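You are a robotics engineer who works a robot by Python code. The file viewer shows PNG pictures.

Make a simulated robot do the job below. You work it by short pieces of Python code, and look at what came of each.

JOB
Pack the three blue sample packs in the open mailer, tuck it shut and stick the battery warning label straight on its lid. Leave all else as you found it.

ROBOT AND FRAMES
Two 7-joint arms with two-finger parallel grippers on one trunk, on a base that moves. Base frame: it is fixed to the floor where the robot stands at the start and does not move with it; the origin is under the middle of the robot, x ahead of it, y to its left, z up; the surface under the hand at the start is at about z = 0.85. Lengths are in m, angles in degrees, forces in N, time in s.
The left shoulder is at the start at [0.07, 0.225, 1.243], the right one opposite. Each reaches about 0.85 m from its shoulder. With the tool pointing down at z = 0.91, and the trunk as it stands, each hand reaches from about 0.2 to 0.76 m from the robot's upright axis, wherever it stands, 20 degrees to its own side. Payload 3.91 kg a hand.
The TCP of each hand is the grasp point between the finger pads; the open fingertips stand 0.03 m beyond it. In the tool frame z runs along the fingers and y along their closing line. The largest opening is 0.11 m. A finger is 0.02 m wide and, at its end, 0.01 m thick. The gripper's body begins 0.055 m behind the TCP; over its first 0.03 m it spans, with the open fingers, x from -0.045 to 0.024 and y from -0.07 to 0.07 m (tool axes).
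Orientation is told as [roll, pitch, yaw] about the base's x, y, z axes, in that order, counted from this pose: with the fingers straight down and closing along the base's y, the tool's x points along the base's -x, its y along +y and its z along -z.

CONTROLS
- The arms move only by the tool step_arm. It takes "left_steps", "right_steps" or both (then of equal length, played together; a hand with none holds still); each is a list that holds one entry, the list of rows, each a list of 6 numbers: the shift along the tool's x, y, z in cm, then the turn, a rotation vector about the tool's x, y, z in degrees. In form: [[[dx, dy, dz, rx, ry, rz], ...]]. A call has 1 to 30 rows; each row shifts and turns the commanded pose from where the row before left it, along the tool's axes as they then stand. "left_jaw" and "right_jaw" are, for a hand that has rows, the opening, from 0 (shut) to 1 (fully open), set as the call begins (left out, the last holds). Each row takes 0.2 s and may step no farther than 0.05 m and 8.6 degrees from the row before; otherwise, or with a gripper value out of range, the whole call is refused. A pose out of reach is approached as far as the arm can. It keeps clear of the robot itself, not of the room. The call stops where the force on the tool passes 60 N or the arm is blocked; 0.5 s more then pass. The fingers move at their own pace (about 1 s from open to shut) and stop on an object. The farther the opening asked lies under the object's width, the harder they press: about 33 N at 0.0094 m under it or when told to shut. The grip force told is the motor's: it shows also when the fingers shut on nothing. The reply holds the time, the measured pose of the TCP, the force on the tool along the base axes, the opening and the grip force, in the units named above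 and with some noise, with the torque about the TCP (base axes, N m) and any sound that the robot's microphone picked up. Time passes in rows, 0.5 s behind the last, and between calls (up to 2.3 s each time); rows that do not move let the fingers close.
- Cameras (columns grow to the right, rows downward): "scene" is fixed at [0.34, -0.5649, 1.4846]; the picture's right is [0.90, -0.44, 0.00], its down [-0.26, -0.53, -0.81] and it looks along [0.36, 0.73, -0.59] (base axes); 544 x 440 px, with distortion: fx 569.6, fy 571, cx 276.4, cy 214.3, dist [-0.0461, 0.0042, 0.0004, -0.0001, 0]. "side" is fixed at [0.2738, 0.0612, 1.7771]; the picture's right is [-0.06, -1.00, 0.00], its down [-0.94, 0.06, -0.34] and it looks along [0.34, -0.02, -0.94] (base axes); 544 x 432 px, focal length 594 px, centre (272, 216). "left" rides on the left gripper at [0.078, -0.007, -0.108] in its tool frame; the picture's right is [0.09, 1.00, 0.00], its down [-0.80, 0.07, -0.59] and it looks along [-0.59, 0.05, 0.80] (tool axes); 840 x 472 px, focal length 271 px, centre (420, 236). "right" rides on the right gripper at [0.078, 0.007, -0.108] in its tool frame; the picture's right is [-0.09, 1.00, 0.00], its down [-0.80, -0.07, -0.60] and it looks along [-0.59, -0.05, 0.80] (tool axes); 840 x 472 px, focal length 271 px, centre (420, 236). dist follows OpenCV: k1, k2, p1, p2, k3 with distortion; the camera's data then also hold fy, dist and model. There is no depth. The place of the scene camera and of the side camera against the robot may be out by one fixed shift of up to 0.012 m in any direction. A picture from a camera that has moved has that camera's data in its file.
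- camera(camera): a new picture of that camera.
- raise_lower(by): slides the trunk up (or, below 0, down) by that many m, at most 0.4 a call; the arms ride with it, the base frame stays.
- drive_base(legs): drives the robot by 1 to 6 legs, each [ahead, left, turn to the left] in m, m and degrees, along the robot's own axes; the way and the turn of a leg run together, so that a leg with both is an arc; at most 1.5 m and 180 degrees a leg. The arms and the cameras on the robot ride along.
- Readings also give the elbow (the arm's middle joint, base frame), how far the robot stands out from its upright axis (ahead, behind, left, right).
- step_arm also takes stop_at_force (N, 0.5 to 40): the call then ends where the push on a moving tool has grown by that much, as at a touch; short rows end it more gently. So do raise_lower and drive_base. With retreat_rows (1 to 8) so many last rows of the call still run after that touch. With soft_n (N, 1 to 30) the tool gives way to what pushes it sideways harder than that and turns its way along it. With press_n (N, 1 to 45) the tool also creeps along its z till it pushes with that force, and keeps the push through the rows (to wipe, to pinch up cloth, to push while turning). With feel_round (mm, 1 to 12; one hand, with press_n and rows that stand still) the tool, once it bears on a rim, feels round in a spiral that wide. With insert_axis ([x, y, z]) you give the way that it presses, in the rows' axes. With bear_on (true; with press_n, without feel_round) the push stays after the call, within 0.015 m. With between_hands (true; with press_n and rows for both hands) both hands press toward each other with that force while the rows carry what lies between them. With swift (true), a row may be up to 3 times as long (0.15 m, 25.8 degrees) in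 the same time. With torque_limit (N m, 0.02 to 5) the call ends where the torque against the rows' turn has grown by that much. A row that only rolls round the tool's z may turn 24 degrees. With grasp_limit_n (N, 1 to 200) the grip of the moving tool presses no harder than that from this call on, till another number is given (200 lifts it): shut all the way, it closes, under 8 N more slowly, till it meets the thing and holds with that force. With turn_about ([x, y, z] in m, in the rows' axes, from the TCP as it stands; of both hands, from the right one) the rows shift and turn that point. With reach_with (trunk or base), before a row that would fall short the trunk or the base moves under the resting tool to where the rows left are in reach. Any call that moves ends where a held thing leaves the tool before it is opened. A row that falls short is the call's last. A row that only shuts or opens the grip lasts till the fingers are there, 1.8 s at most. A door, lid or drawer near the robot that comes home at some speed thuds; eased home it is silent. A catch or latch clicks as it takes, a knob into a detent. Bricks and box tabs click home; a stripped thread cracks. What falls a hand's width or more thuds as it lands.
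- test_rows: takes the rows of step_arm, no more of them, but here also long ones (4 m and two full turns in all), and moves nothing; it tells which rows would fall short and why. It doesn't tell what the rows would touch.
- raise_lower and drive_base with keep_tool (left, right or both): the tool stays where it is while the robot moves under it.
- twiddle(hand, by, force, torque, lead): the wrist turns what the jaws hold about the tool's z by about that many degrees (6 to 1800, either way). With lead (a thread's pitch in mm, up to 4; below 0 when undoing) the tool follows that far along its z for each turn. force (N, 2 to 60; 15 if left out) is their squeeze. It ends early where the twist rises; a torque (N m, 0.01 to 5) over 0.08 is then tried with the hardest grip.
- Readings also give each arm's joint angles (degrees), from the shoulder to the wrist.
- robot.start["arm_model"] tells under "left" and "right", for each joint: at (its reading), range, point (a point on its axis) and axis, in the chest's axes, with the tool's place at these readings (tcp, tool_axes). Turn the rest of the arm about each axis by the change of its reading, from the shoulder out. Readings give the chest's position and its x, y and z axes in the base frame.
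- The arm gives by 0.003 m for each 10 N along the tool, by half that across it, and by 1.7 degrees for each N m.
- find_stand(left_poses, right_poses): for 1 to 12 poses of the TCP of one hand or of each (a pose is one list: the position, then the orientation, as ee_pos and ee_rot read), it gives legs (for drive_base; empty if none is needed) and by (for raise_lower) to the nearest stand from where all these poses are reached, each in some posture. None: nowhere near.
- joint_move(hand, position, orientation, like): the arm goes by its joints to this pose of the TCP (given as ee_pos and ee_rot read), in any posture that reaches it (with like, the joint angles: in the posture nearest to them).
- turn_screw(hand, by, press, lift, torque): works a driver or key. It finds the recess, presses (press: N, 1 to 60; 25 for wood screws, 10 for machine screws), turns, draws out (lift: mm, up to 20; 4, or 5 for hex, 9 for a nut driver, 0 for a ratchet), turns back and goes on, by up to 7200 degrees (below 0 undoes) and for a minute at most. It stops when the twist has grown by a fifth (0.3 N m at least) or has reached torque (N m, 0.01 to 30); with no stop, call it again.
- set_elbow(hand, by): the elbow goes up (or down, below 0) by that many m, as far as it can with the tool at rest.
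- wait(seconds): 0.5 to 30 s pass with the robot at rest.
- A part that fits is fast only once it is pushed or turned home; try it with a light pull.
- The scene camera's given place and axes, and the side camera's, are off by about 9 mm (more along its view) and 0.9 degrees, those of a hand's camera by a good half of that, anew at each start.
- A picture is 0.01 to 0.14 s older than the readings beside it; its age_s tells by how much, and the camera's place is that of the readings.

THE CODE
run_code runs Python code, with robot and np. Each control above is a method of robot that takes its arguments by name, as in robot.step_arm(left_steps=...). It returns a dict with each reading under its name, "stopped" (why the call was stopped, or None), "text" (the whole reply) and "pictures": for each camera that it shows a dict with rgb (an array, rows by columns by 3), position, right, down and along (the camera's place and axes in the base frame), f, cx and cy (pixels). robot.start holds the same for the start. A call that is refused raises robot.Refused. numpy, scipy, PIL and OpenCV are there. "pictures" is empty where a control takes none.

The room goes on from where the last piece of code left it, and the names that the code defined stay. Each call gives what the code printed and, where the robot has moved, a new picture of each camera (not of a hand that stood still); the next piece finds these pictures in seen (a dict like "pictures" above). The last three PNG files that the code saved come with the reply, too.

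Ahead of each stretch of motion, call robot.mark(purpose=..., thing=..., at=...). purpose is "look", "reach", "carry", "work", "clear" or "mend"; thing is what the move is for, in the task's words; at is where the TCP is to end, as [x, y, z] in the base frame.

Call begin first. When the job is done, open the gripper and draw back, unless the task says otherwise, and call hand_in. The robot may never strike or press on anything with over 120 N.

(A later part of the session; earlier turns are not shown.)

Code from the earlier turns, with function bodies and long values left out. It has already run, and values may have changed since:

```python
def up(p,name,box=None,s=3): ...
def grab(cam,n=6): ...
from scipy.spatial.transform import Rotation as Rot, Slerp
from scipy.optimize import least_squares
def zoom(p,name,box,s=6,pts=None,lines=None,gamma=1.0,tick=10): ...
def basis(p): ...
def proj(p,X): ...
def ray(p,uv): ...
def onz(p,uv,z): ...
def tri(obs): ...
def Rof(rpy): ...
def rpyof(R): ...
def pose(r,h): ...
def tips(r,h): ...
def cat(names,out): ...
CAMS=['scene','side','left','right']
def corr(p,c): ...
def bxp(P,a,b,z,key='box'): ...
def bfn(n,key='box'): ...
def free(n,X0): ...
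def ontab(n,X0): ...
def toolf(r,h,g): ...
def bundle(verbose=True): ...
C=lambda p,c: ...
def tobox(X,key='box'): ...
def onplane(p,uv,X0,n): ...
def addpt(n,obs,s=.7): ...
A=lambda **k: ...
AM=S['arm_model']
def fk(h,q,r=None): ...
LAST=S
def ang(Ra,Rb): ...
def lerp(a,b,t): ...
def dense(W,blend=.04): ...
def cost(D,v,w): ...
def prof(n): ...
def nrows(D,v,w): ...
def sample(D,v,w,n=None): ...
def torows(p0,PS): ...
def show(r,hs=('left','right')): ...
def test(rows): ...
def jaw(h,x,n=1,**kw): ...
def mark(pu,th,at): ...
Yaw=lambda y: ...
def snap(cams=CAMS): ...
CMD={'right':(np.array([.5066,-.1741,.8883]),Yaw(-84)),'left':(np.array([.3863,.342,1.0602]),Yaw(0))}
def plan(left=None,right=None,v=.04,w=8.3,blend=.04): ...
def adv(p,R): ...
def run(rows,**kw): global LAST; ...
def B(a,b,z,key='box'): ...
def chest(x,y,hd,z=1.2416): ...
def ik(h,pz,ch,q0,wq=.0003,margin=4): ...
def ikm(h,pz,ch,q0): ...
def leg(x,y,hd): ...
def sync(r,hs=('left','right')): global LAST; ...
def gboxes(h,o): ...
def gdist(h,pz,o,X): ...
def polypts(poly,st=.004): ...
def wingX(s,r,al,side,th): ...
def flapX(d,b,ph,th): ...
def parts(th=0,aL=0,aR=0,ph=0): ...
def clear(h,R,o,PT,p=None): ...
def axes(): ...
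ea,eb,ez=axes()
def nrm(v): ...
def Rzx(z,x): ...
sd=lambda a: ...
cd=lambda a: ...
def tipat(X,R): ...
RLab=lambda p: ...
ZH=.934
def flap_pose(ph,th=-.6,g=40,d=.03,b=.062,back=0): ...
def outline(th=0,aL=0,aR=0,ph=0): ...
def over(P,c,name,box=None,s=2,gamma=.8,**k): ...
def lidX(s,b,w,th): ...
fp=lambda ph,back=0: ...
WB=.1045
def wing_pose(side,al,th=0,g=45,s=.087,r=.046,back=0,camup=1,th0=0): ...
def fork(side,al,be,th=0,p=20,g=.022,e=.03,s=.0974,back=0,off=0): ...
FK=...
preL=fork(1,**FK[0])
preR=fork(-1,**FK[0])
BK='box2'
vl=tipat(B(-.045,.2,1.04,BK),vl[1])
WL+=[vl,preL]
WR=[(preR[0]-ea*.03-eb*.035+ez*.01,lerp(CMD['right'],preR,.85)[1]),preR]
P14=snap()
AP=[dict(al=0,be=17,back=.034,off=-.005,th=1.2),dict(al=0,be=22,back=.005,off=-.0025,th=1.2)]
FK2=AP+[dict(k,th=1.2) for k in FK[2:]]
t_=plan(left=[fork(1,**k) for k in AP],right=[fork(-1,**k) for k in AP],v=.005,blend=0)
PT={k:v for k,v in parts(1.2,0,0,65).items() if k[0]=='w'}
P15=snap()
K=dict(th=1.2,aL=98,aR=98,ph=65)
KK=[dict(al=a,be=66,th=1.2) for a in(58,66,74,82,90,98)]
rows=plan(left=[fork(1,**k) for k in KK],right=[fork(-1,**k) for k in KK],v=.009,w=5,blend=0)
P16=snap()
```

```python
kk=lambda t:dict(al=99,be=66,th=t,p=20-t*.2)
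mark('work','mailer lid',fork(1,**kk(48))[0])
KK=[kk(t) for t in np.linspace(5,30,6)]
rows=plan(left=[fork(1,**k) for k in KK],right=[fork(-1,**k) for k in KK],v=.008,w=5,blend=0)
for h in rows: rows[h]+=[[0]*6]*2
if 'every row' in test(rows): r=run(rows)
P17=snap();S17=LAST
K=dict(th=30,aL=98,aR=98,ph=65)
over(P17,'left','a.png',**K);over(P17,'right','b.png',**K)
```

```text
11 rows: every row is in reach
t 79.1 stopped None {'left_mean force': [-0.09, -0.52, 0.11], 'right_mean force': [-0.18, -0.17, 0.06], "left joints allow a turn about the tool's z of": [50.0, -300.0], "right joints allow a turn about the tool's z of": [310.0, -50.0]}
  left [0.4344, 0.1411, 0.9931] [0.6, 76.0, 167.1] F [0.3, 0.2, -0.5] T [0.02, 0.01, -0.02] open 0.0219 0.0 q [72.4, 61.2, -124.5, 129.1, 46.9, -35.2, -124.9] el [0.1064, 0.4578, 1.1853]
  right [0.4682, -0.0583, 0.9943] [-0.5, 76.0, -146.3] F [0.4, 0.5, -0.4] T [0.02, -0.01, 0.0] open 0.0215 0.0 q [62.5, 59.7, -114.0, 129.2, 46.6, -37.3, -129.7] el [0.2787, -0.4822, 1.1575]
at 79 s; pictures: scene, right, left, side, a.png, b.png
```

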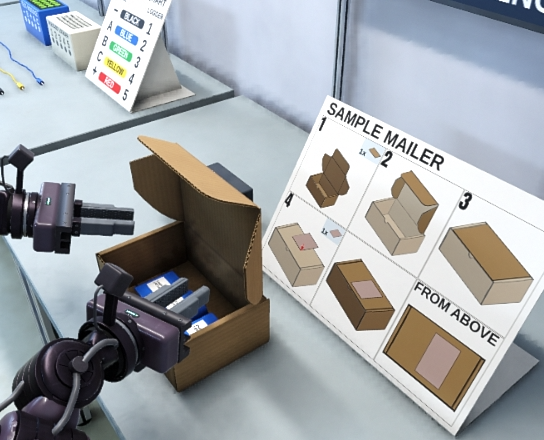

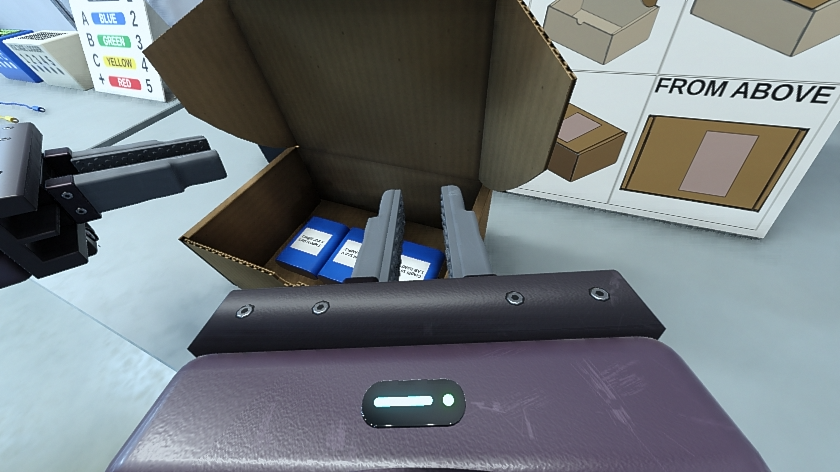

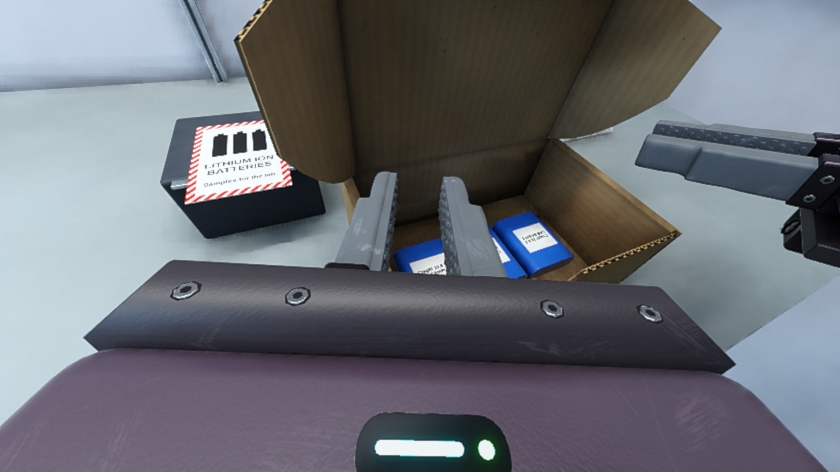

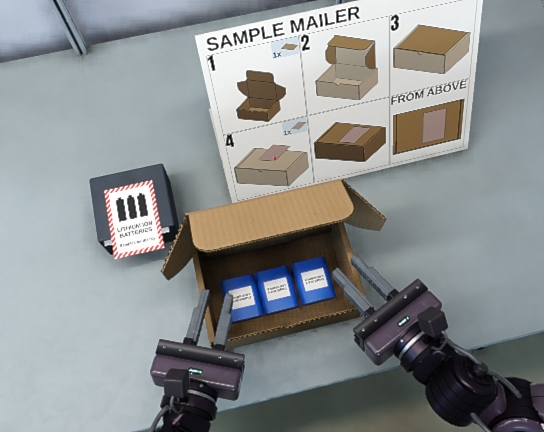

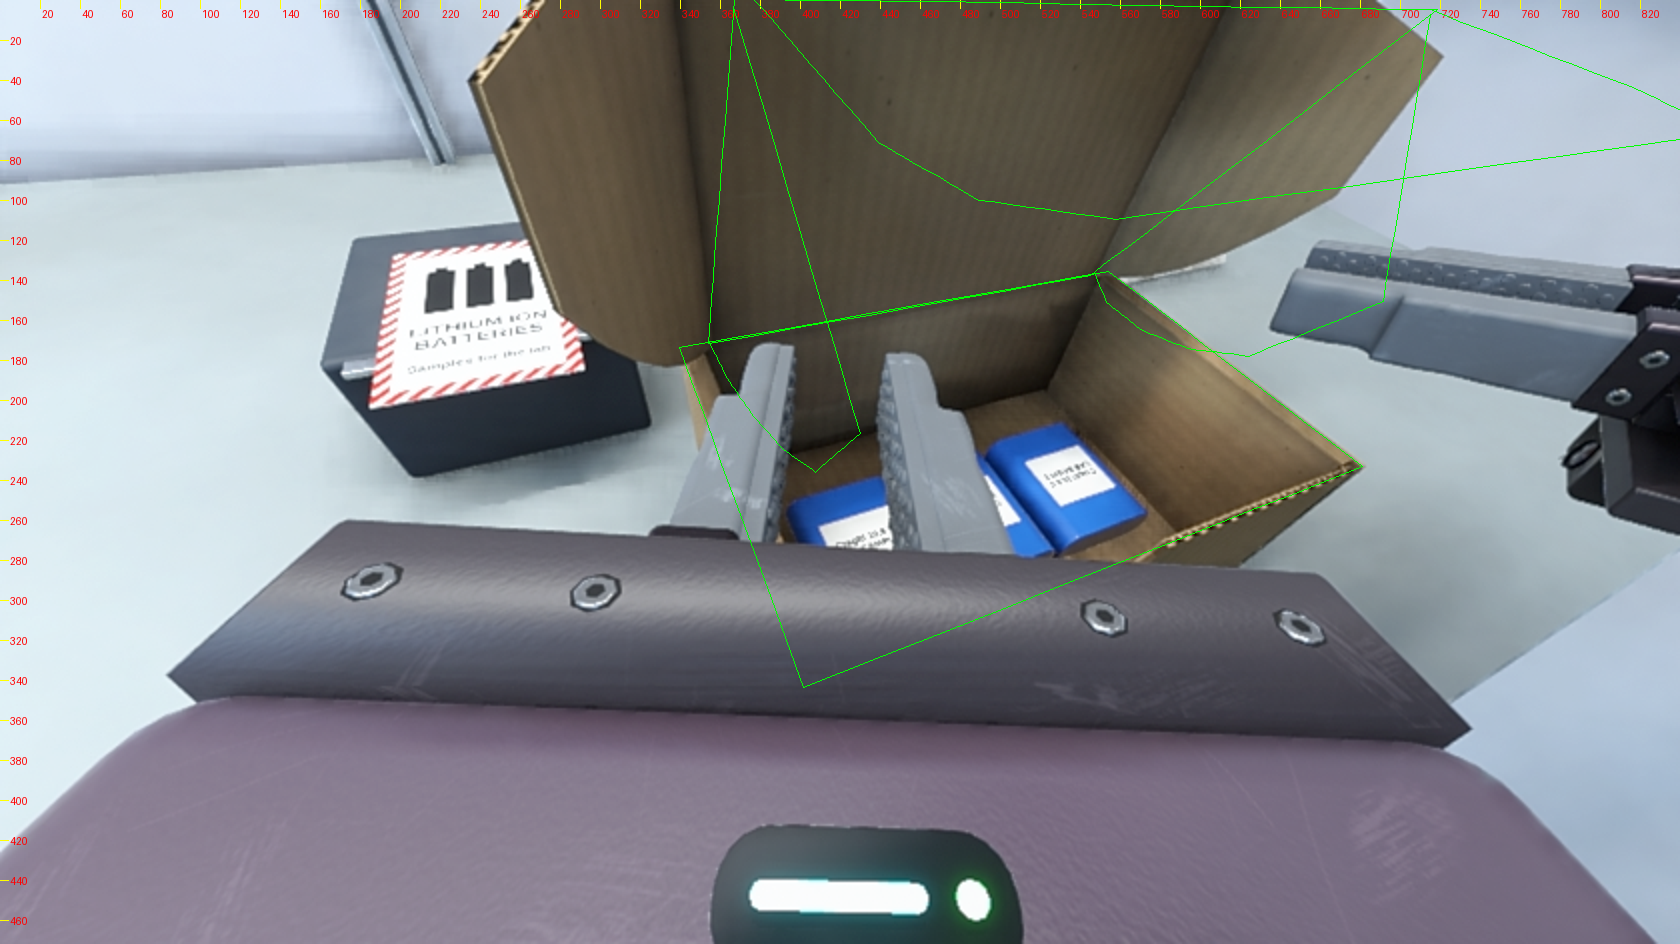

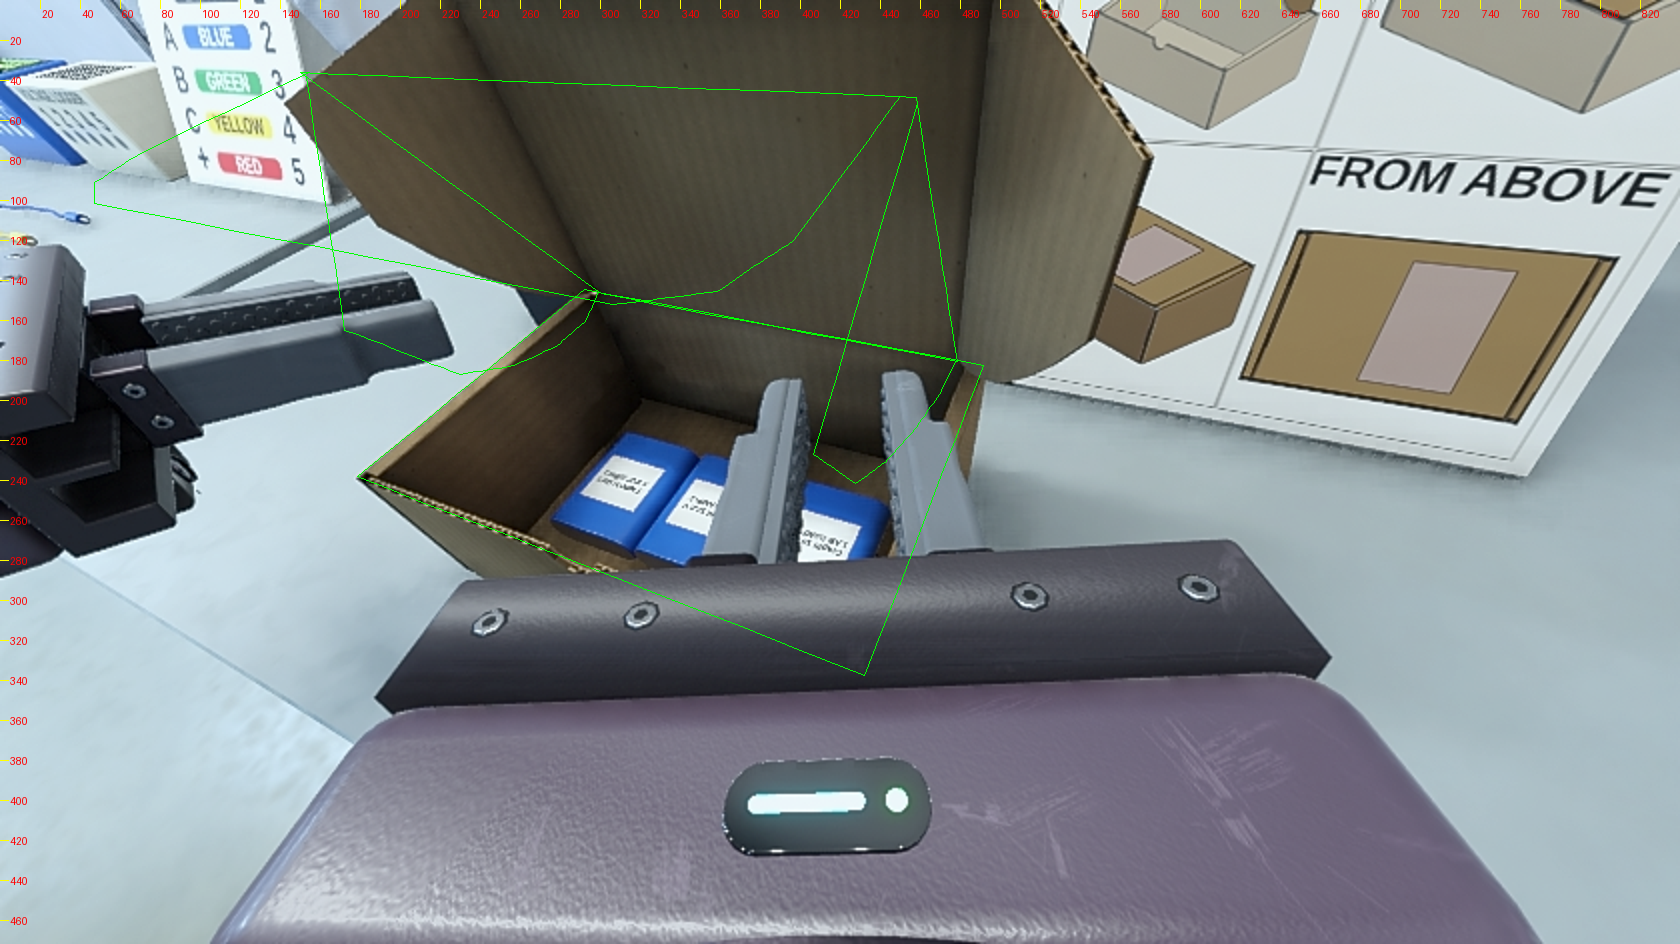

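```python
Q={c:C(P17[c],c) for c in CAMS}
XL,e1=tri([(Q['left'],(235,40)),(Q['right'],(142.5,50.5)),(Q['scene'],(130.5,160.5))]);XR,e2=tri([(Q['left'],(721,28)),(Q['right'],(575,79.5)),(Q['side'],(387,217))])
print(tobox(XL,BK),e1,tobox(XR,BK),e2)
for X in(XL,XR):
    t=tobox(X,BK);print(np.degrees(np.arctan2(-t[0]-.002,abs(t[1])-WB)),np.hypot(-t[0]-.002,abs(t[1])-WB),X[2]-ZH)
K=dict(th=1.2,aL=54,aR=54,ph=65)
over(P17,'left','a.png',**K);over(P17,'right','b.png',**K)
for g in(30,36):
 for h,side in(('left',1),('right',-1)):
    q=np.array(LAST[h+'_joint angles']);print(h,g)
    for al,th,bk in[(54,0,.05),(54,0,0),(75,0,0),(94,0,0),(94,15,0),(94,30,0),(94,43,0),(94,43,.05)]:
        pz=wing_pose(side,al,th,g=g,s=.088,r=.044,back=bk);q,e,m=ikm(h,pz,LAST,q);J=fk(h,q)[2]
        PT=parts(th,al,al,65);o={}
        for n in('flap','rim'):
            d=gdist(h,pz,.01,PT[n]);mm=min(d,key=d.get);o[n]=(round(d[mm],3),mm)
        print('  ',al,th,q.round(0),round(e,4),round(m),tobox(J[3]).round(2),tobox(J[4]).round(3),tobox(J[5]).round(3),o)
```

```text
[-0.0599  0.1512  0.1942] [array([-2.9, -3.3]), array([-0.3, -0.2]), array([0.2, 0.8])] [-0.0585 -0.1531  0.193 ] [array([ 0.1, -1.1]), array([0.8, 1.2]), array([-0.2,  0.2])]
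51.08987414799736 0.07438325917676838 0.11223743535317043
49.28674952365162 0.07455659113728694 0.11102208836939587
left 30
   54 0 [  97.   82. -108.  129.  -20.  -11.  -91.] 0.0 15 [-0.47  0.51  0.39] [-0.265  0.317  0.342] [-0.222  0.268  0.305] {'flap': (0.066, 'f+'), 'rim': (0.108, 'f+')}
   54 0 [  93.   72. -109.  121.  -15.  -14.  -91.] 0.0 23 [-0.42  0.49  0.39] [-0.227  0.294  0.316] [-0.187  0.242  0.28 ] {'flap': (0.062, 'f+'), 'rim': (0.079, 'f+')}
   75 0 [  91.   62. -106.  128.  -22.  -47.  -70.] 0.0 16 [-0.38  0.47  0.39] [-0.245  0.224  0.322] [-0.224  0.165  0.28 ] {'flap': (0.053, 'body'), 'rim': (0.079, 'f+')}
   94 0 [ 46.  41. -54. 123. -55. -80. -61.] 0.0 21 [-0.35  0.4   0.23] [-0.229  0.153  0.318] [-0.231  0.088  0.28 ] {'flap': (0.042, 'body'), 'rim': (0.079, 'f-')}
   94 15 [  89.   36. -112.  124.  -60.  -88.  -10.] 0.0 20 [-0.28  0.37  0.38] [-0.259  0.104  0.284] [-0.274  0.088  0.213] {'flap': (0.042, 'body'), 'rim': (0.052, 'cube')}
   94 30 [  92.   23. -134.  119.  -43. -107.   -5.] 0.0 8 [-0.25  0.32  0.39] [-0.277  0.098  0.208] [-0.299  0.088  0.137] {'flap': (0.042, 'body'), 'rim': (0.019, 'cube')}
   94 43 [  92.   11. -147.  111.  -27. -115.   -5.] 0.008 0 [-0.23  0.26  0.38] [-0.278  0.099  0.152] [-0.298  0.088  0.081] {'flap': (0.042, 'body'), 'rim': (0.01, 'F-')}
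   94 43 [  91.   12. -147.  118.  -24. -115.   -9.] 0.0205 0 [-0.23  0.27  0.38] [-0.309  0.102  0.159] [-0.337  0.088  0.091] {'flap': (0.054, 'F+'), 'rim': (0.01, 'f-')}
right 30
   54 0 [ 86.  79. -97. 130. -21. -16. -89.] 0.0 14 [-0.45 -0.53  0.38] [-0.26  -0.321  0.341] [-0.222 -0.268  0.305] {'flap': (0.066, 'f-'), 'rim': (0.108, 'f-')}
   54 0 [ 83.  70. -98. 122. -18. -19. -90.] 0.0 22 [-0.4  -0.51  0.37] [-0.223 -0.298  0.315] [-0.187 -0.242  0.28 ] {'flap': (0.062, 'f-'), 'rim': (0.079, 'f-')}
   75 0 [ 81.  59. -95. 127. -27. -51. -69.] 0.0 17 [-0.36 -0.48  0.36] [-0.239 -0.226  0.321] [-0.224 -0.165  0.28 ] {'flap': (0.053, 'body'), 'rim': (0.079, 'f-')}
   94 0 [ 43.  40. -59. 123. -27. -84. -85.] 0.0 21 [-0.35 -0.42  0.22] [-0.24  -0.162  0.29 ] [-0.231 -0.088  0.28 ] {'flap': (0.042, 'body'), 'rim': (0.079, 'f+')}
   94 15 [  89.   36. -116.  124.  -33.  -90.  -34.] 0.0 20 [-0.27 -0.4   0.38] [-0.262 -0.132  0.272] [-0.274 -0.088  0.213] {'flap': (0.042, 'body'), 'rim': (0.052, 'cube')}
   94 30 [  92.   20. -134.  118.  -34. -107.  -13.] 0.0 8 [-0.24 -0.33  0.39] [-0.278 -0.108  0.206] [-0.299 -0.088  0.137] {'flap': (0.042, 'body'), 'rim': (0.019, 'cube')}
   94 43 [  92.    8. -147.  110.  -20. -115.  -12.] 0.0077 0 [-0.23 -0.27  0.38] [-0.278 -0.108  0.15 ] [-0.298 -0.09   0.08 ] {'flap': (0.042, 'body'), 'rim': (0.01, 'F+')}
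   94 43 [  91.    8. -147.  116.  -18. -115.  -14.] 0.0204 0 [-0.23 -0.27  0.38] [-0.309 -0.112  0.156] [-0.337 -0.092  0.089] {'flap': (0.054, 'F-'), 'rim': (0.01, 'f+')}
left 36
   54 0 [ 103.   78. -108.  127.  -31.  -10.  -84.] 0.0 17 [-0.45  0.5   0.4 ] [-0.249  0.304  0.373] [-0.209  0.259  0.329] {'flap': (0.061, 'f+'), 'rim': (0.113, 'f+')}
   54 0 [  98.   69. -109.  120.  -25.  -13.  -84.] 0.0 24 [-0.41  0.49  0.4 ] [-0.214  0.283  0.344] [-0.177  0.235  0.299] {'flap': (0.057, 'body'), 'rim': (0.08, 'f+')}
   75 0 [  97.   59. -106.  126.  -37.  -41.  -56.] 0.0 18 [-0.36  0.46  0.41] [-0.23   0.209  0.355] [-0.212  0.162  0.299] {'flap': (0.044, 'body'), 'rim': (0.079, 'f+')}
   94 0 [ 111.   30. -116.  120.  -69.  -46.    2.] 0.0 15 [-0.28  0.35  0.48] [-0.229  0.087  0.374] [-0.219  0.089  0.299] {'flap': (0.033, 'body'), 'rim': (0.079, 'f-')}
   94 15 [  82.   39. -100.  124.  -69.  -82.  -11.] 0.0 15 [-0.29  0.39  0.35] [-0.252  0.106  0.306] [-0.267  0.089  0.235] {'flap': (0.033, 'body'), 'rim': (0.062, 'cube')}
   94 30 [  93.   27. -129.  122.  -47. -101.   -6.] 0.0 14 [-0.26  0.34  0.39] [-0.277  0.101  0.231] [-0.298  0.089  0.16 ] {'flap': (0.033, 'body'), 'rim': (0.027, 'cube')}
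   94 43 [  91.   15. -144.  114.  -32. -115.   -4.] 0.0 0 [-0.24  0.28  0.38] [-0.285  0.098  0.161] [-0.307  0.089  0.09 ] {'flap': (0.033, 'body'), 'rim': (0.016, 'F-')}
   94 43 [  93.   13. -147.  121.  -22. -115.  -11.] 0.0115 0 [-0.23  0.27  0.39] [-0.318  0.107  0.171] [-0.347  0.089  0.104] {'flap': (0.046, 'F+'), 'rim': (0.016, 'f-')}
right 36
   54 0 [ 93.  75. -97. 128. -33. -15. -81.] 0.0 16 [-0.43 -0.52  0.39] [-0.244 -0.308  0.374] [-0.209 -0.259  0.329] {'flap': (0.061, 'f-'), 'rim': (0.113, 'f-')}
   54 0 [ 90.  67. -99. 121. -28. -18. -83.] 0.0 23 [-0.39 -0.5   0.39] [-0.209 -0.286  0.344] [-0.177 -0.235  0.299] {'flap': (0.057, 'body'), 'rim': (0.08, 'f-')}
   75 0 [ 89.  55. -96. 125. -44. -45. -54.] 0.0 19 [-0.34 -0.47  0.38] [-0.224 -0.21   0.356] [-0.212 -0.162  0.299] {'flap': (0.044, 'body'), 'rim': (0.079, 'f-')}
   94 0 [ 116.   21. -121.  118.  -69.  -42.   10.] 0.0 15 [-0.26 -0.33  0.5 ] [-0.234 -0.079  0.372] [-0.219 -0.089  0.299] {'flap': (0.033, 'body'), 'rim': (0.079, 'f+')}
   94 15 [ 122.   -9. -141.  121.  -77.  -50.   55.] 0.0 6 [-0.27 -0.18  0.53] [-0.297 -0.041  0.284] [-0.267 -0.089  0.235] {'flap': (0.033, 'body'), 'rim': (0.062, 'cube')}
   94 30 [ 119.  -23. -147.  119.  -84.  -48.   74.] 0.0169 0 [-0.28 -0.11  0.51] [-0.321 -0.026  0.237] [-0.282 -0.082  0.206] {'flap': (0.033, 'body'), 'rim': (0.027, 'cube')}
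   94 43 [  90.   12. -142.  112.  -27. -115.  -10.] 0.0 0 [-0.23 -0.29  0.37] [-0.285 -0.105  0.16 ] [-0.307 -0.089  0.09 ] {'flap': (0.033, 'body'), 'rim': (0.016, 'F+')}
   94 43 [  93.    9. -147.  120.  -14. -115.  -18.] 0.0117 0 [-0.23 -0.28  0.39] [-0.318 -0.116  0.167] [-0.347 -0.092  0.103] {'flap': (0.046, 'F-'), 'rim': (0.016, 'f+')}
at 79 s; pictures: a.png, b.png
```

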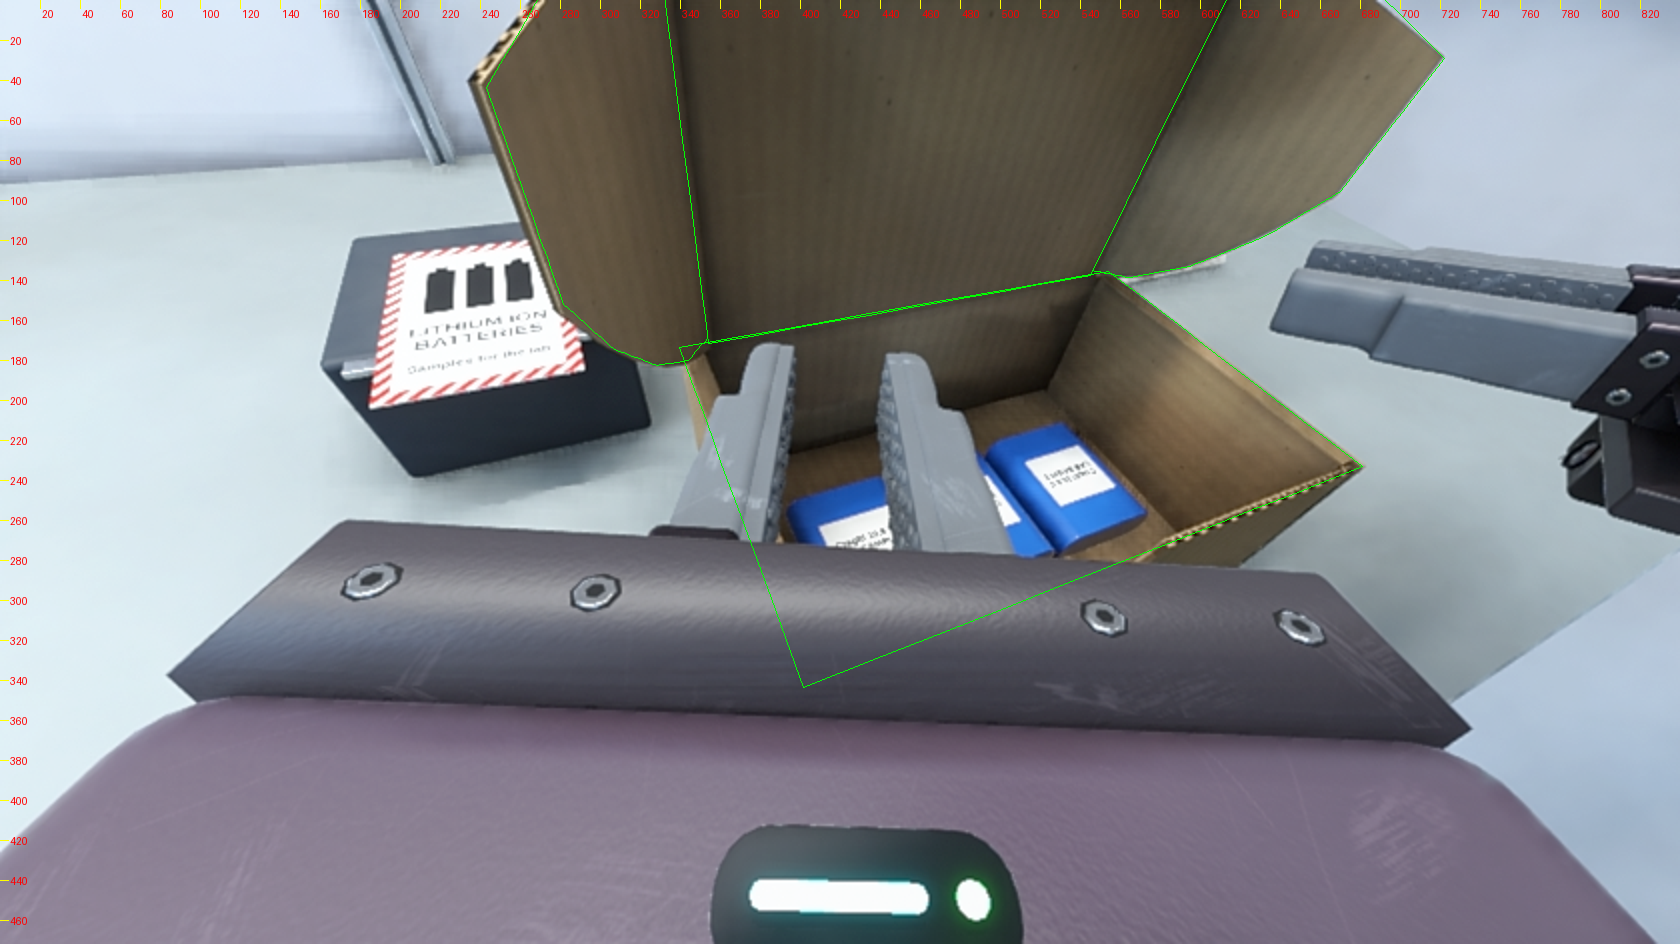

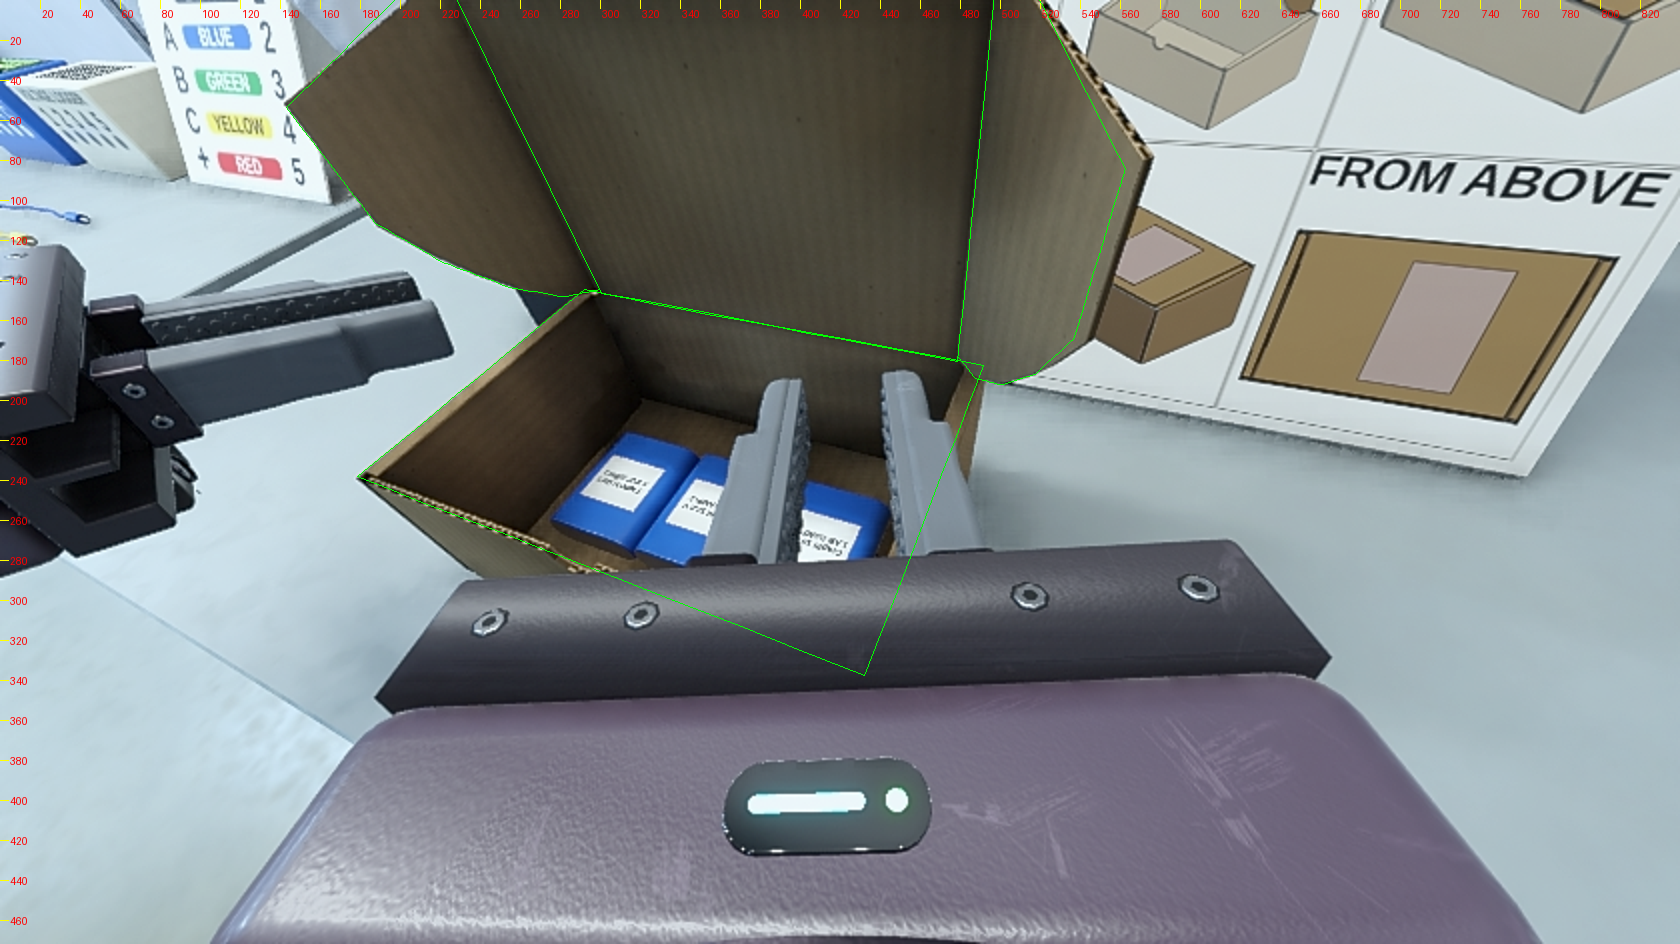

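```python
A0={1:51.3,-1:49.8}
def wp(side,al,th,back=0,g=36): return wing_pose(side,al,th,g=g,s=.087,r=.043,back=back)
def fullpath(side,g=36,te=42):
    a0=A0[side]
    return [wp(side,a0,1.2,.062,g),wp(side,a0,1.2,0,g)]+[wp(side,a,1.2,0,g) for a in np.linspace(a0,95,7)[1:]]+[wp(side,95,t,0,g) for t in np.linspace(1.2,te,7)[1:]]
for g in(36,42):
    rows=plan(left=fullpath(1,g),right=fullpath(-1,g),v=.03,w=6,blend=0);test(rows)
# postures by elbow height at the key poses
def ike(h,pz,q0,ze,ch=None):
    lo,hi=np.array(AM[h]['range']).T
    def f(q):
        p,R,J=fk(h,q,ch)
        return np.r_[(p-pz[0])*30,Rot.from_matrix(R.T@pz[1]).as_rotvec()*6,(J[3][2]-ze)*1.]
    s=least_squares(f,np.clip(q0,lo+1,hi-1),bounds=(lo,hi),x_scale=30,max_nfev=60)
    return s.x,np.linalg.norm(s.fun[:3])/30,np.minimum(s.x-lo,hi-s.x).min()
for nm,pz in[('now',CMD['left']),('50',wp(1,51,1)),('95,0',wp(1,95,1)),('95,20',wp(1,95,20)),('95,42',wp(1,95,42))]:
    q=np.array(LAST['left_joint angles']);print(nm)
    for ze in(1.15,1.1,1.05,1.0):
        q,e,m=ike('left',pz,q,ze);J=fk('left',q)[2];print('  ',q.round(0),round(e,4),round(m),J[3].round(2),tobox(J[4]).round(3))
```

```text
23 rows: left hand would fall short: row 20, 21, 22, 23 (row 20: the arm would meet the robot's body; short by 0.006 m and 3.0 degrees; another posture of the arm reaches the last pose; with reach_with the robot looks for a place from which the rows are in reach)
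right hand would fall short: row 20, 21, 22, 23 (row 20: the arm would meet the robot's body; short by 0.006 m and 3.0 degrees; another posture of the arm reaches the last pose; with reach_with the robot looks for a place from which the rows are in reach)
24 rows: left hand would fall short: row 19, 20, 21, 22, 23, 24 (row 19: the arm would meet the other arm; short by 0.004 m and 2.0 degrees; another posture of the arm reaches the last pose; with reach_with the robot looks for a place from which the rows are in reach)
right hand would fall short: row 21, 22, 23, 24 (row 21: joint 3, 5 at its end (1 is at the shoulder); short by 0.01 m and 5.0 degrees; another posture of the arm reaches the last pose; with reach_with the robot looks for a place from which the rows are in reach)
now
   [  50.   66.  -99.  129.   37.  -32. -128.] 0.0 15 [0.06 0.46 1.15] [-0.335  0.233  0.18 ]
   [  18.   63.  -63.  130.   27.  -29. -136.] 0.0 14 [0.01 0.44 1.1 ] [-0.339  0.228  0.178]
   [  -3.   53.  -38.  130.   15.  -27. -144.] 0.0 14 [-0.03  0.4   1.05] [-0.343  0.224  0.177]
   [ -16.   36.  -20.  130.    1.  -26. -153.] 0.0 14 [-0.07  0.33  1.  ] [-0.346  0.22   0.175]
50
   [  43.   65.  -45.  118.  -42.  -15. -100.] 0.0 26 [0.06 0.46 1.15] [-0.208  0.297  0.335]
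   [  29.   56.  -27.  117.  -51.  -19. -105.] 0.0 27 [0.06 0.44 1.1 ] [-0.206  0.3    0.331]
   [  22.   45.  -13.  116.  -62.  -24. -111.] 0.0 22 [0.07 0.4  1.05] [-0.203  0.305  0.326]
   [  19.   28.    0.  114.  -76.  -33. -118.] 0.0 8 [0.08 0.34 1.  ] [-0.198  0.311  0.316]
95,0
   [  41.   33.  -70.  120.   68.  -86. -172.] 0.0003 0 [0.15 0.35 1.05] [-0.269  0.091  0.237]
   [  40.   33.  -69.  120.   68.  -86. -172.] 0.0001 0 [0.15 0.35 1.05] [-0.269  0.091  0.237]
   [  40.   33.  -69.  120.   67.  -86. -172.] 0.0 0 [0.15 0.35 1.05] [-0.269  0.091  0.237]
   [ 32.  24. -31. 119. -77. -87. -62.] 0.0 7 [0.14 0.32 1.01] [-0.21   0.152  0.326]
95,20
   [  36.   36.  -86.  121.   84.  -55. -172.] 0.002 0 [0.13 0.36 1.04] [-0.336  0.093  0.163]
   [  36.   36.  -86.  121.   84.  -55. -172.] 0.002 0 [0.13 0.36 1.04] [-0.336  0.092  0.163]
   [  36.   36.  -85.  121.   84.  -55. -172.] 0.002 0 [0.13 0.36 1.04] [-0.336  0.092  0.163]
   [  36.   36.  -85.  121.   84.  -55. -172.] 0.002 0 [0.13 0.36 1.04] [-0.336  0.092  0.162]
95,42
   [  20.   32.  -84.  107.   84.  -17. -162.] 0.0001 0 [0.07 0.33 1.  ] [-0.375  0.086  0.067]
   [  20.   32.  -84.  107.   84.  -17. -163.] 0.0001 0 [0.07 0.33 0.99] [-0.375  0.086  0.067]
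   [  20.   32.  -84.  107.   84.  -17. -163.] 0.0 0 [0.07 0.33 0.99] [-0.375  0.086  0.067]
   [  20.   32.  -84.  107.   84.  -17. -163.] 0.0 0 [0.07 0.33 0.99] [-0.375  0.086  0.067]
at 79 s; pictures: scene, side
```

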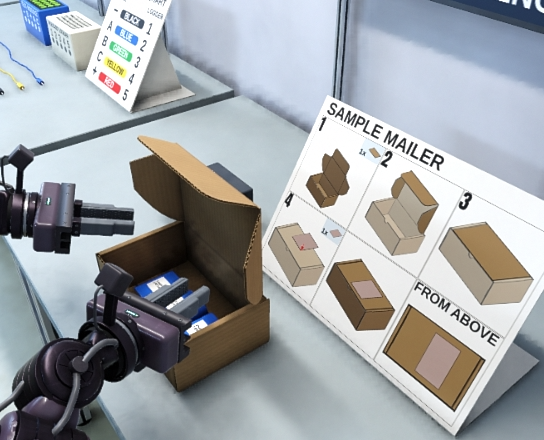

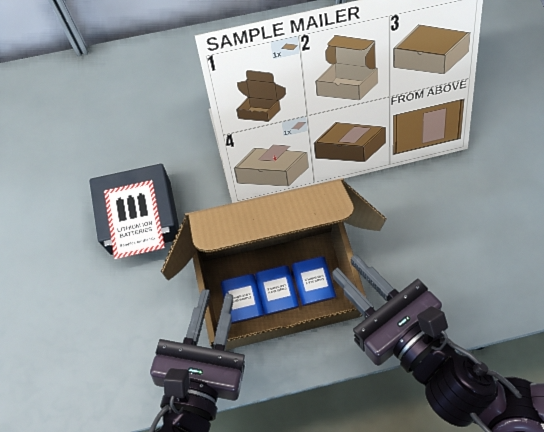

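```python
def hook(side,th,b,w=-.0025,s=.102,be=18,p=32,g=.052):
    ea,eb,ez=axes();es=nrm(lidX(1,0,0,th)-lidX(0,0,0,th));ew=nrm(lidX(0,0,1,th)-lidX(0,0,0,th))
    z0=-side*eb*cd(p)-es*sd(p);x=es*cd(p)-side*eb*sd(p)
    z=z0*cd(be)+ew*sd(be);yf=ew*cd(be)-z0*sd(be)
    return tipat(lidX(s,side*b,w,th)+g/2*yf-.01*x,Rzx(z,x))
HK=[(dict(th=1.2,b=.175,w=.05,be=-20),50),(dict(th=1.2,b=.16,w=-.008,be=8),50),(dict(th=1.2,b=.135,w=-.011),50),(dict(th=1.2,b=.0865,w=-.011),98),(dict(th=1.2,b=.0855),98)]+[(dict(th=t,b=.0855),98) for t in(15,30,50)]+[(dict(th=t,b=.08,be=48),88) for t in(50,70,90)]
for h,side in(('left',1),('right',-1)):
    q=np.array(LAST[h+'_joint angles']);print(h)
    for k,al in HK:
        pz=hook(side,**k);q,e,m=ikm(h,pz,LAST,q);J=fk(h,q)[2]
        PT=parts(k['th'],al,al,65);o={}
        for n in('lid','flap','rim','wL' if side>0 else 'wR'):
            d=gdist(h,pz,.052,PT[n]);mm=min(d,key=d.get);o[n]=(round(d[mm],3),mm)
        print('  ',k['th'],q.round(0),round(e,4),round(m),tobox(J[4]).round(2),o)
def appr(side):
    a=hook(side,**HK[0][0])
    return [(B(-.135,side*.17,1.03,BK),lerp(CMD['left' if side>0 else 'right'],a,.55)[1])]+[hook(side,**k) for k,_ in HK[:4]]
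rows=plan(left=appr(1)+[hook(1,**k) for k,_ in HK[4:]],right=appr(-1)+[hook(-1,**k) for k,_ in HK[4:8]],v=.03,blend=.01);test(rows)
t_=plan(left=appr(1)[:-1],right=appr(-1)[:-1],v=.005,w=2,blend=.015)
for h in t_: clear(h,t_[h],.052,parts(1.2,51,50,65))
```

```text
left
   1.2 [ 103.   78. -118.  109.  -20.   30. -125.] 0.0 29 [-0.2   0.38  0.32] {'lid': (0.084, 'f-'), 'flap': (0.094, 'f-'), 'rim': (0.087, 'f+'), 'wL': (0.024, 'f-')}
   1.2 [ 104.   44. -126.   67.  -27.   72. -128.] 0.0 21 [-0.04  0.36  0.35] {'lid': (0.057, 'f-'), 'flap': (0.073, 'f-'), 'rim': (0.101, 'f-'), 'wL': (0.015, 'f+')}
   1.2 [ 102.   33. -131.   54.  -24.   86. -126.] 0.0 16 [-0.    0.32  0.34] {'lid': (0.033, 'f-'), 'flap': (0.056, 'f-'), 'rim': (0.089, 'f-'), 'wL': (0.005, 'f+')}
   1.2 [ 101.   31. -126.   57.  -25.   80. -124.] 0.0 21 [-0.    0.28  0.34] {'lid': (0.011, 'f-'), 'flap': (0.035, 'F-'), 'rim': (0.086, 'f-'), 'wL': (0.001, 'f+')}
   1.2 [ 101.   32. -125.   60.  -26.   79. -124.] 0.0 22 [-0.01  0.28  0.34] {'lid': (0.003, 'f-'), 'flap': (0.031, 'F-'), 'rim': (0.085, 'f-'), 'wL': (0.001, 'f+')}
   15 [ 106.   42. -126.   78.  -23.   63. -131.] 0.0 21 [-0.06  0.29  0.35] {'lid': (0.003, 'f-'), 'flap': (0.031, 'F-'), 'rim': (0.077, 'f+'), 'wL': (0.001, 'f+')}
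   30 [ 109.   51. -129.   93.  -19.   47. -141.] 0.0 18 [-0.11  0.3   0.34] {'lid': (0.003, 'f-'), 'flap': (0.031, 'F-'), 'rim': (0.054, 'f+'), 'wL': (0.001, 'f+')}
   50 [ 109.   61. -132.  106.  -11.   29. -158.] 0.0 14 [-0.17  0.31  0.3 ] {'lid': (0.003, 'f-'), 'flap': (0.031, 'F-'), 'rim': (0.018, 'f+'), 'wL': (0.001, 'f+')}
   50 [ 116.   37. -134.   88.  -35.   52. -160.] 0.0 12 [-0.08  0.24  0.37] {'lid': (0.003, 'f-'), 'flap': (0.031, 'F+'), 'rim': (0.042, 'f+'), 'wL': (0.007, 'f+')}
   70 [ 118.   48. -137.  106.  -27.   25. -167.] 0.0 5 [-0.15  0.25  0.35] {'lid': (0.003, 'f-'), 'flap': (0.031, 'F+'), 'rim': (0.007, 'f+'), 'wL': (0.007, 'f+')}
   90 [ 119.   47. -147.  116.  -12.    1. -172.] 0.01 0 [-0.2   0.25  0.3 ] {'lid': (0.003, 'f-'), 'flap': (0.031, 'F+'), 'rim': (0.015, 'f-'), 'wL': (0.007, 'f+')}
right
   1.2 [  92.   77. -106.  111.  -23.   25. -125.] 0.0 33 [-0.2  -0.38  0.32] {'lid': (0.084, 'f+'), 'flap': (0.094, 'f+'), 'rim': (0.087, 'f-'), 'wR': (0.024, 'f+')}
   1.2 [ 100.   44. -117.   68.  -39.   67. -135.] 0.0 30 [-0.03 -0.36  0.35] {'lid': (0.057, 'f+'), 'flap': (0.073, 'f+'), 'rim': (0.101, 'f+'), 'wR': (0.015, 'f-')}
   1.2 [ 101.   31. -126.   55.  -35.   83. -133.] 0.0 21 [ 0.   -0.32  0.35] {'lid': (0.033, 'f+'), 'flap': (0.056, 'f+'), 'rim': (0.089, 'f+'), 'wR': (0.005, 'f-')}
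   1.2 [  99.   29. -120.   57.  -36.   77. -130.] 0.0 27 [ 0.   -0.28  0.35] {'lid': (0.011, 'f+'), 'flap': (0.035, 'F+'), 'rim': (0.086, 'f+'), 'wR': (0.001, 'f-')}
   1.2 [  99.   31. -119.   60.  -37.   75. -130.] 0.0 28 [-0.   -0.28  0.35] {'lid': (0.003, 'f+'), 'flap': (0.031, 'F+'), 'rim': (0.085, 'f+'), 'wR': (0.001, 'f-')}
   15 [ 102.   42. -117.   79.  -32.   58. -135.] 0.0 30 [-0.05 -0.29  0.35] {'lid': (0.003, 'f+'), 'flap': (0.031, 'F+'), 'rim': (0.077, 'f-'), 'wR': (0.001, 'f-')}
   30 [ 103.   52. -118.   94.  -26.   43. -143.] 0.0 29 [-0.11 -0.31  0.34] {'lid': (0.003, 'f+'), 'flap': (0.031, 'F+'), 'rim': (0.054, 'f-'), 'wR': (0.001, 'f-')}
   50 [ 106.   59. -129.  108.  -12.   25. -157.] 0.0 15 [-0.17 -0.32  0.3 ] {'lid': (0.003, 'f+'), 'flap': (0.031, 'F+'), 'rim': (0.018, 'f-'), 'wR': (0.001, 'f-')}
   50 [ 115.   35. -132.   89.  -35.   50. -157.] 0.0 15 [-0.08 -0.24  0.37] {'lid': (0.003, 'f+'), 'flap': (0.031, 'F-'), 'rim': (0.042, 'f-'), 'wR': (0.007, 'f-')}
   70 [ 117.   45. -135.  107.  -26.   23. -164.] 0.0 8 [-0.15 -0.26  0.34] {'lid': (0.003, 'f+'), 'flap': (0.031, 'F-'), 'rim': (0.007, 'f-'), 'wR': (0.007, 'f-')}
   90 [ 118.   44. -147.  117.   -9.   -2. -172.] 0.0053 0 [-0.2  -0.26  0.29] {'lid': (0.003, 'f+'), 'flap': (0.031, 'F-'), 'rim': (0.015, 'f+'), 'wR': (0.007, 'f-')}
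28 rows: left hand would fall short: row 27, 28 (row 27: joint 3, 7 at its end (1 is at the shoulder); short by 0.01 m and 5.0 degrees; another posture of the arm reaches the last pose; with reach_with the robot looks for a place from which the rows are in reach)
left {'lid': (0.033, 'f-', 47), 'wL': (0.0064, 'f+', 47), 'wR': (0.1935, 'f+', 0), 'flap': (0.0555, 'f-', 47), 'rim': (0.0435, 'f-', 0)}
right {'lid': (0.033, 'f+', 47), 'wL': (0.1935, 'f-', 0), 'wR': (0.0053, 'f-', 47), 'flap': (0.0555, 'f+', 47), 'rim': (0.0435, 'f+', 0)}
at 79 s; pictures: scene, side
```

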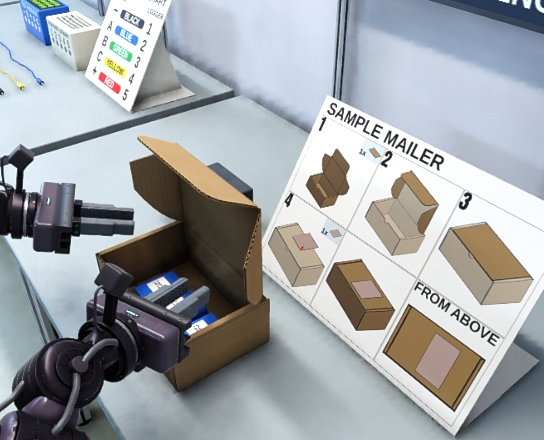

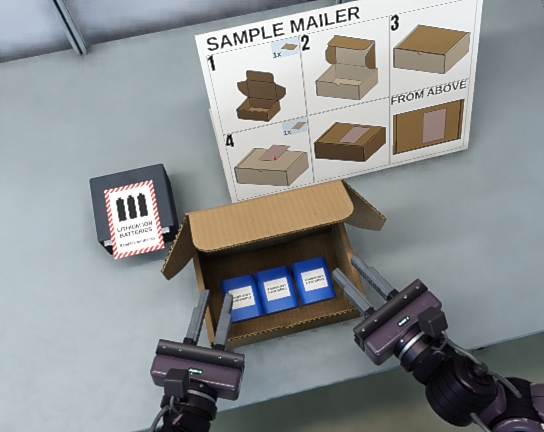

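```python
def appr(side):
    a=hook(side,**HK[0][0])
    W=[(B(-.135,side*.17,1.03,BK),lerp(CMD['left' if side>0 else 'right'],a,.55)[1]),a,hook(side,1.2,.158,-.013,be=10),hook(side,1.2,.132,-.02)]
    return W
def pushin(side): return [hook(side,1.2,WB+.0015+.04*cd(a)-.0137,.04*sd(a)-.0495) for a in(50,60,70,80,90,99)]
mark('mend','mailer side wings',pushin(1)[-1][0])
rows=plan(left=appr(1),right=appr(-1),v=.03,blend=.015)
sv=dict(CMD)
for h in rows: CMD[h]=adv(CMD[h],rows[h])
r2=plan(left=pushin(1),right=pushin(-1),v=.009,blend=0);CMD.update(sv)
for h in rows: rows[h]+=r2[h]+[[0]*6]*2
if 'every row' in test(rows): r=run(rows,left_jaw=.473,right_jaw=.473)
P18=snap();S18=LAST
K=dict(th=1.2,aL=99,aR=99,ph=65)
over(P18,'left','a.png',**K);over(P18,'right','b.png',**K);over(P18,'side','c.png',(100,130,420,370),4,**K)
```

```text
23 rows: every row is in reach
t 83.8 stopped None {'left_mean force': [0.64, 1.98, -0.28], 'right_mean force': [-0.39, -2.23, 0.12], "left joints allow a turn about the tool's z of": [140.0, -290.0], "right joints allow a turn about the tool's z of": [350.0, -140.0]}
  left [0.5395, 0.1844, 1.0448] [15.7, 58.0, 98.5] F [0.2, 2.1, 0.0] T [0.03, 0.01, -0.09] open 0.0519 0.0 q [100.0, 30.8, -121.3, 57.3, -39.8, 78.4, -135.3] el [0.2439, 0.3677, 1.2816]
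  right [0.5848, -0.0595, 1.0476] [-15.8, 57.7, -78.1] F [-1.1, -2.6, -0.8] T [0.01, -0.02, 0.1] open 0.0517 0.5 q [99.3, 30.8, -118.2, 58.9, -41.5, 75.3, -134.5] el [0.3767, -0.3524, 1.2786]
at 84 s; pictures: scene, right, left, side, a.png, b.png, c.png
```

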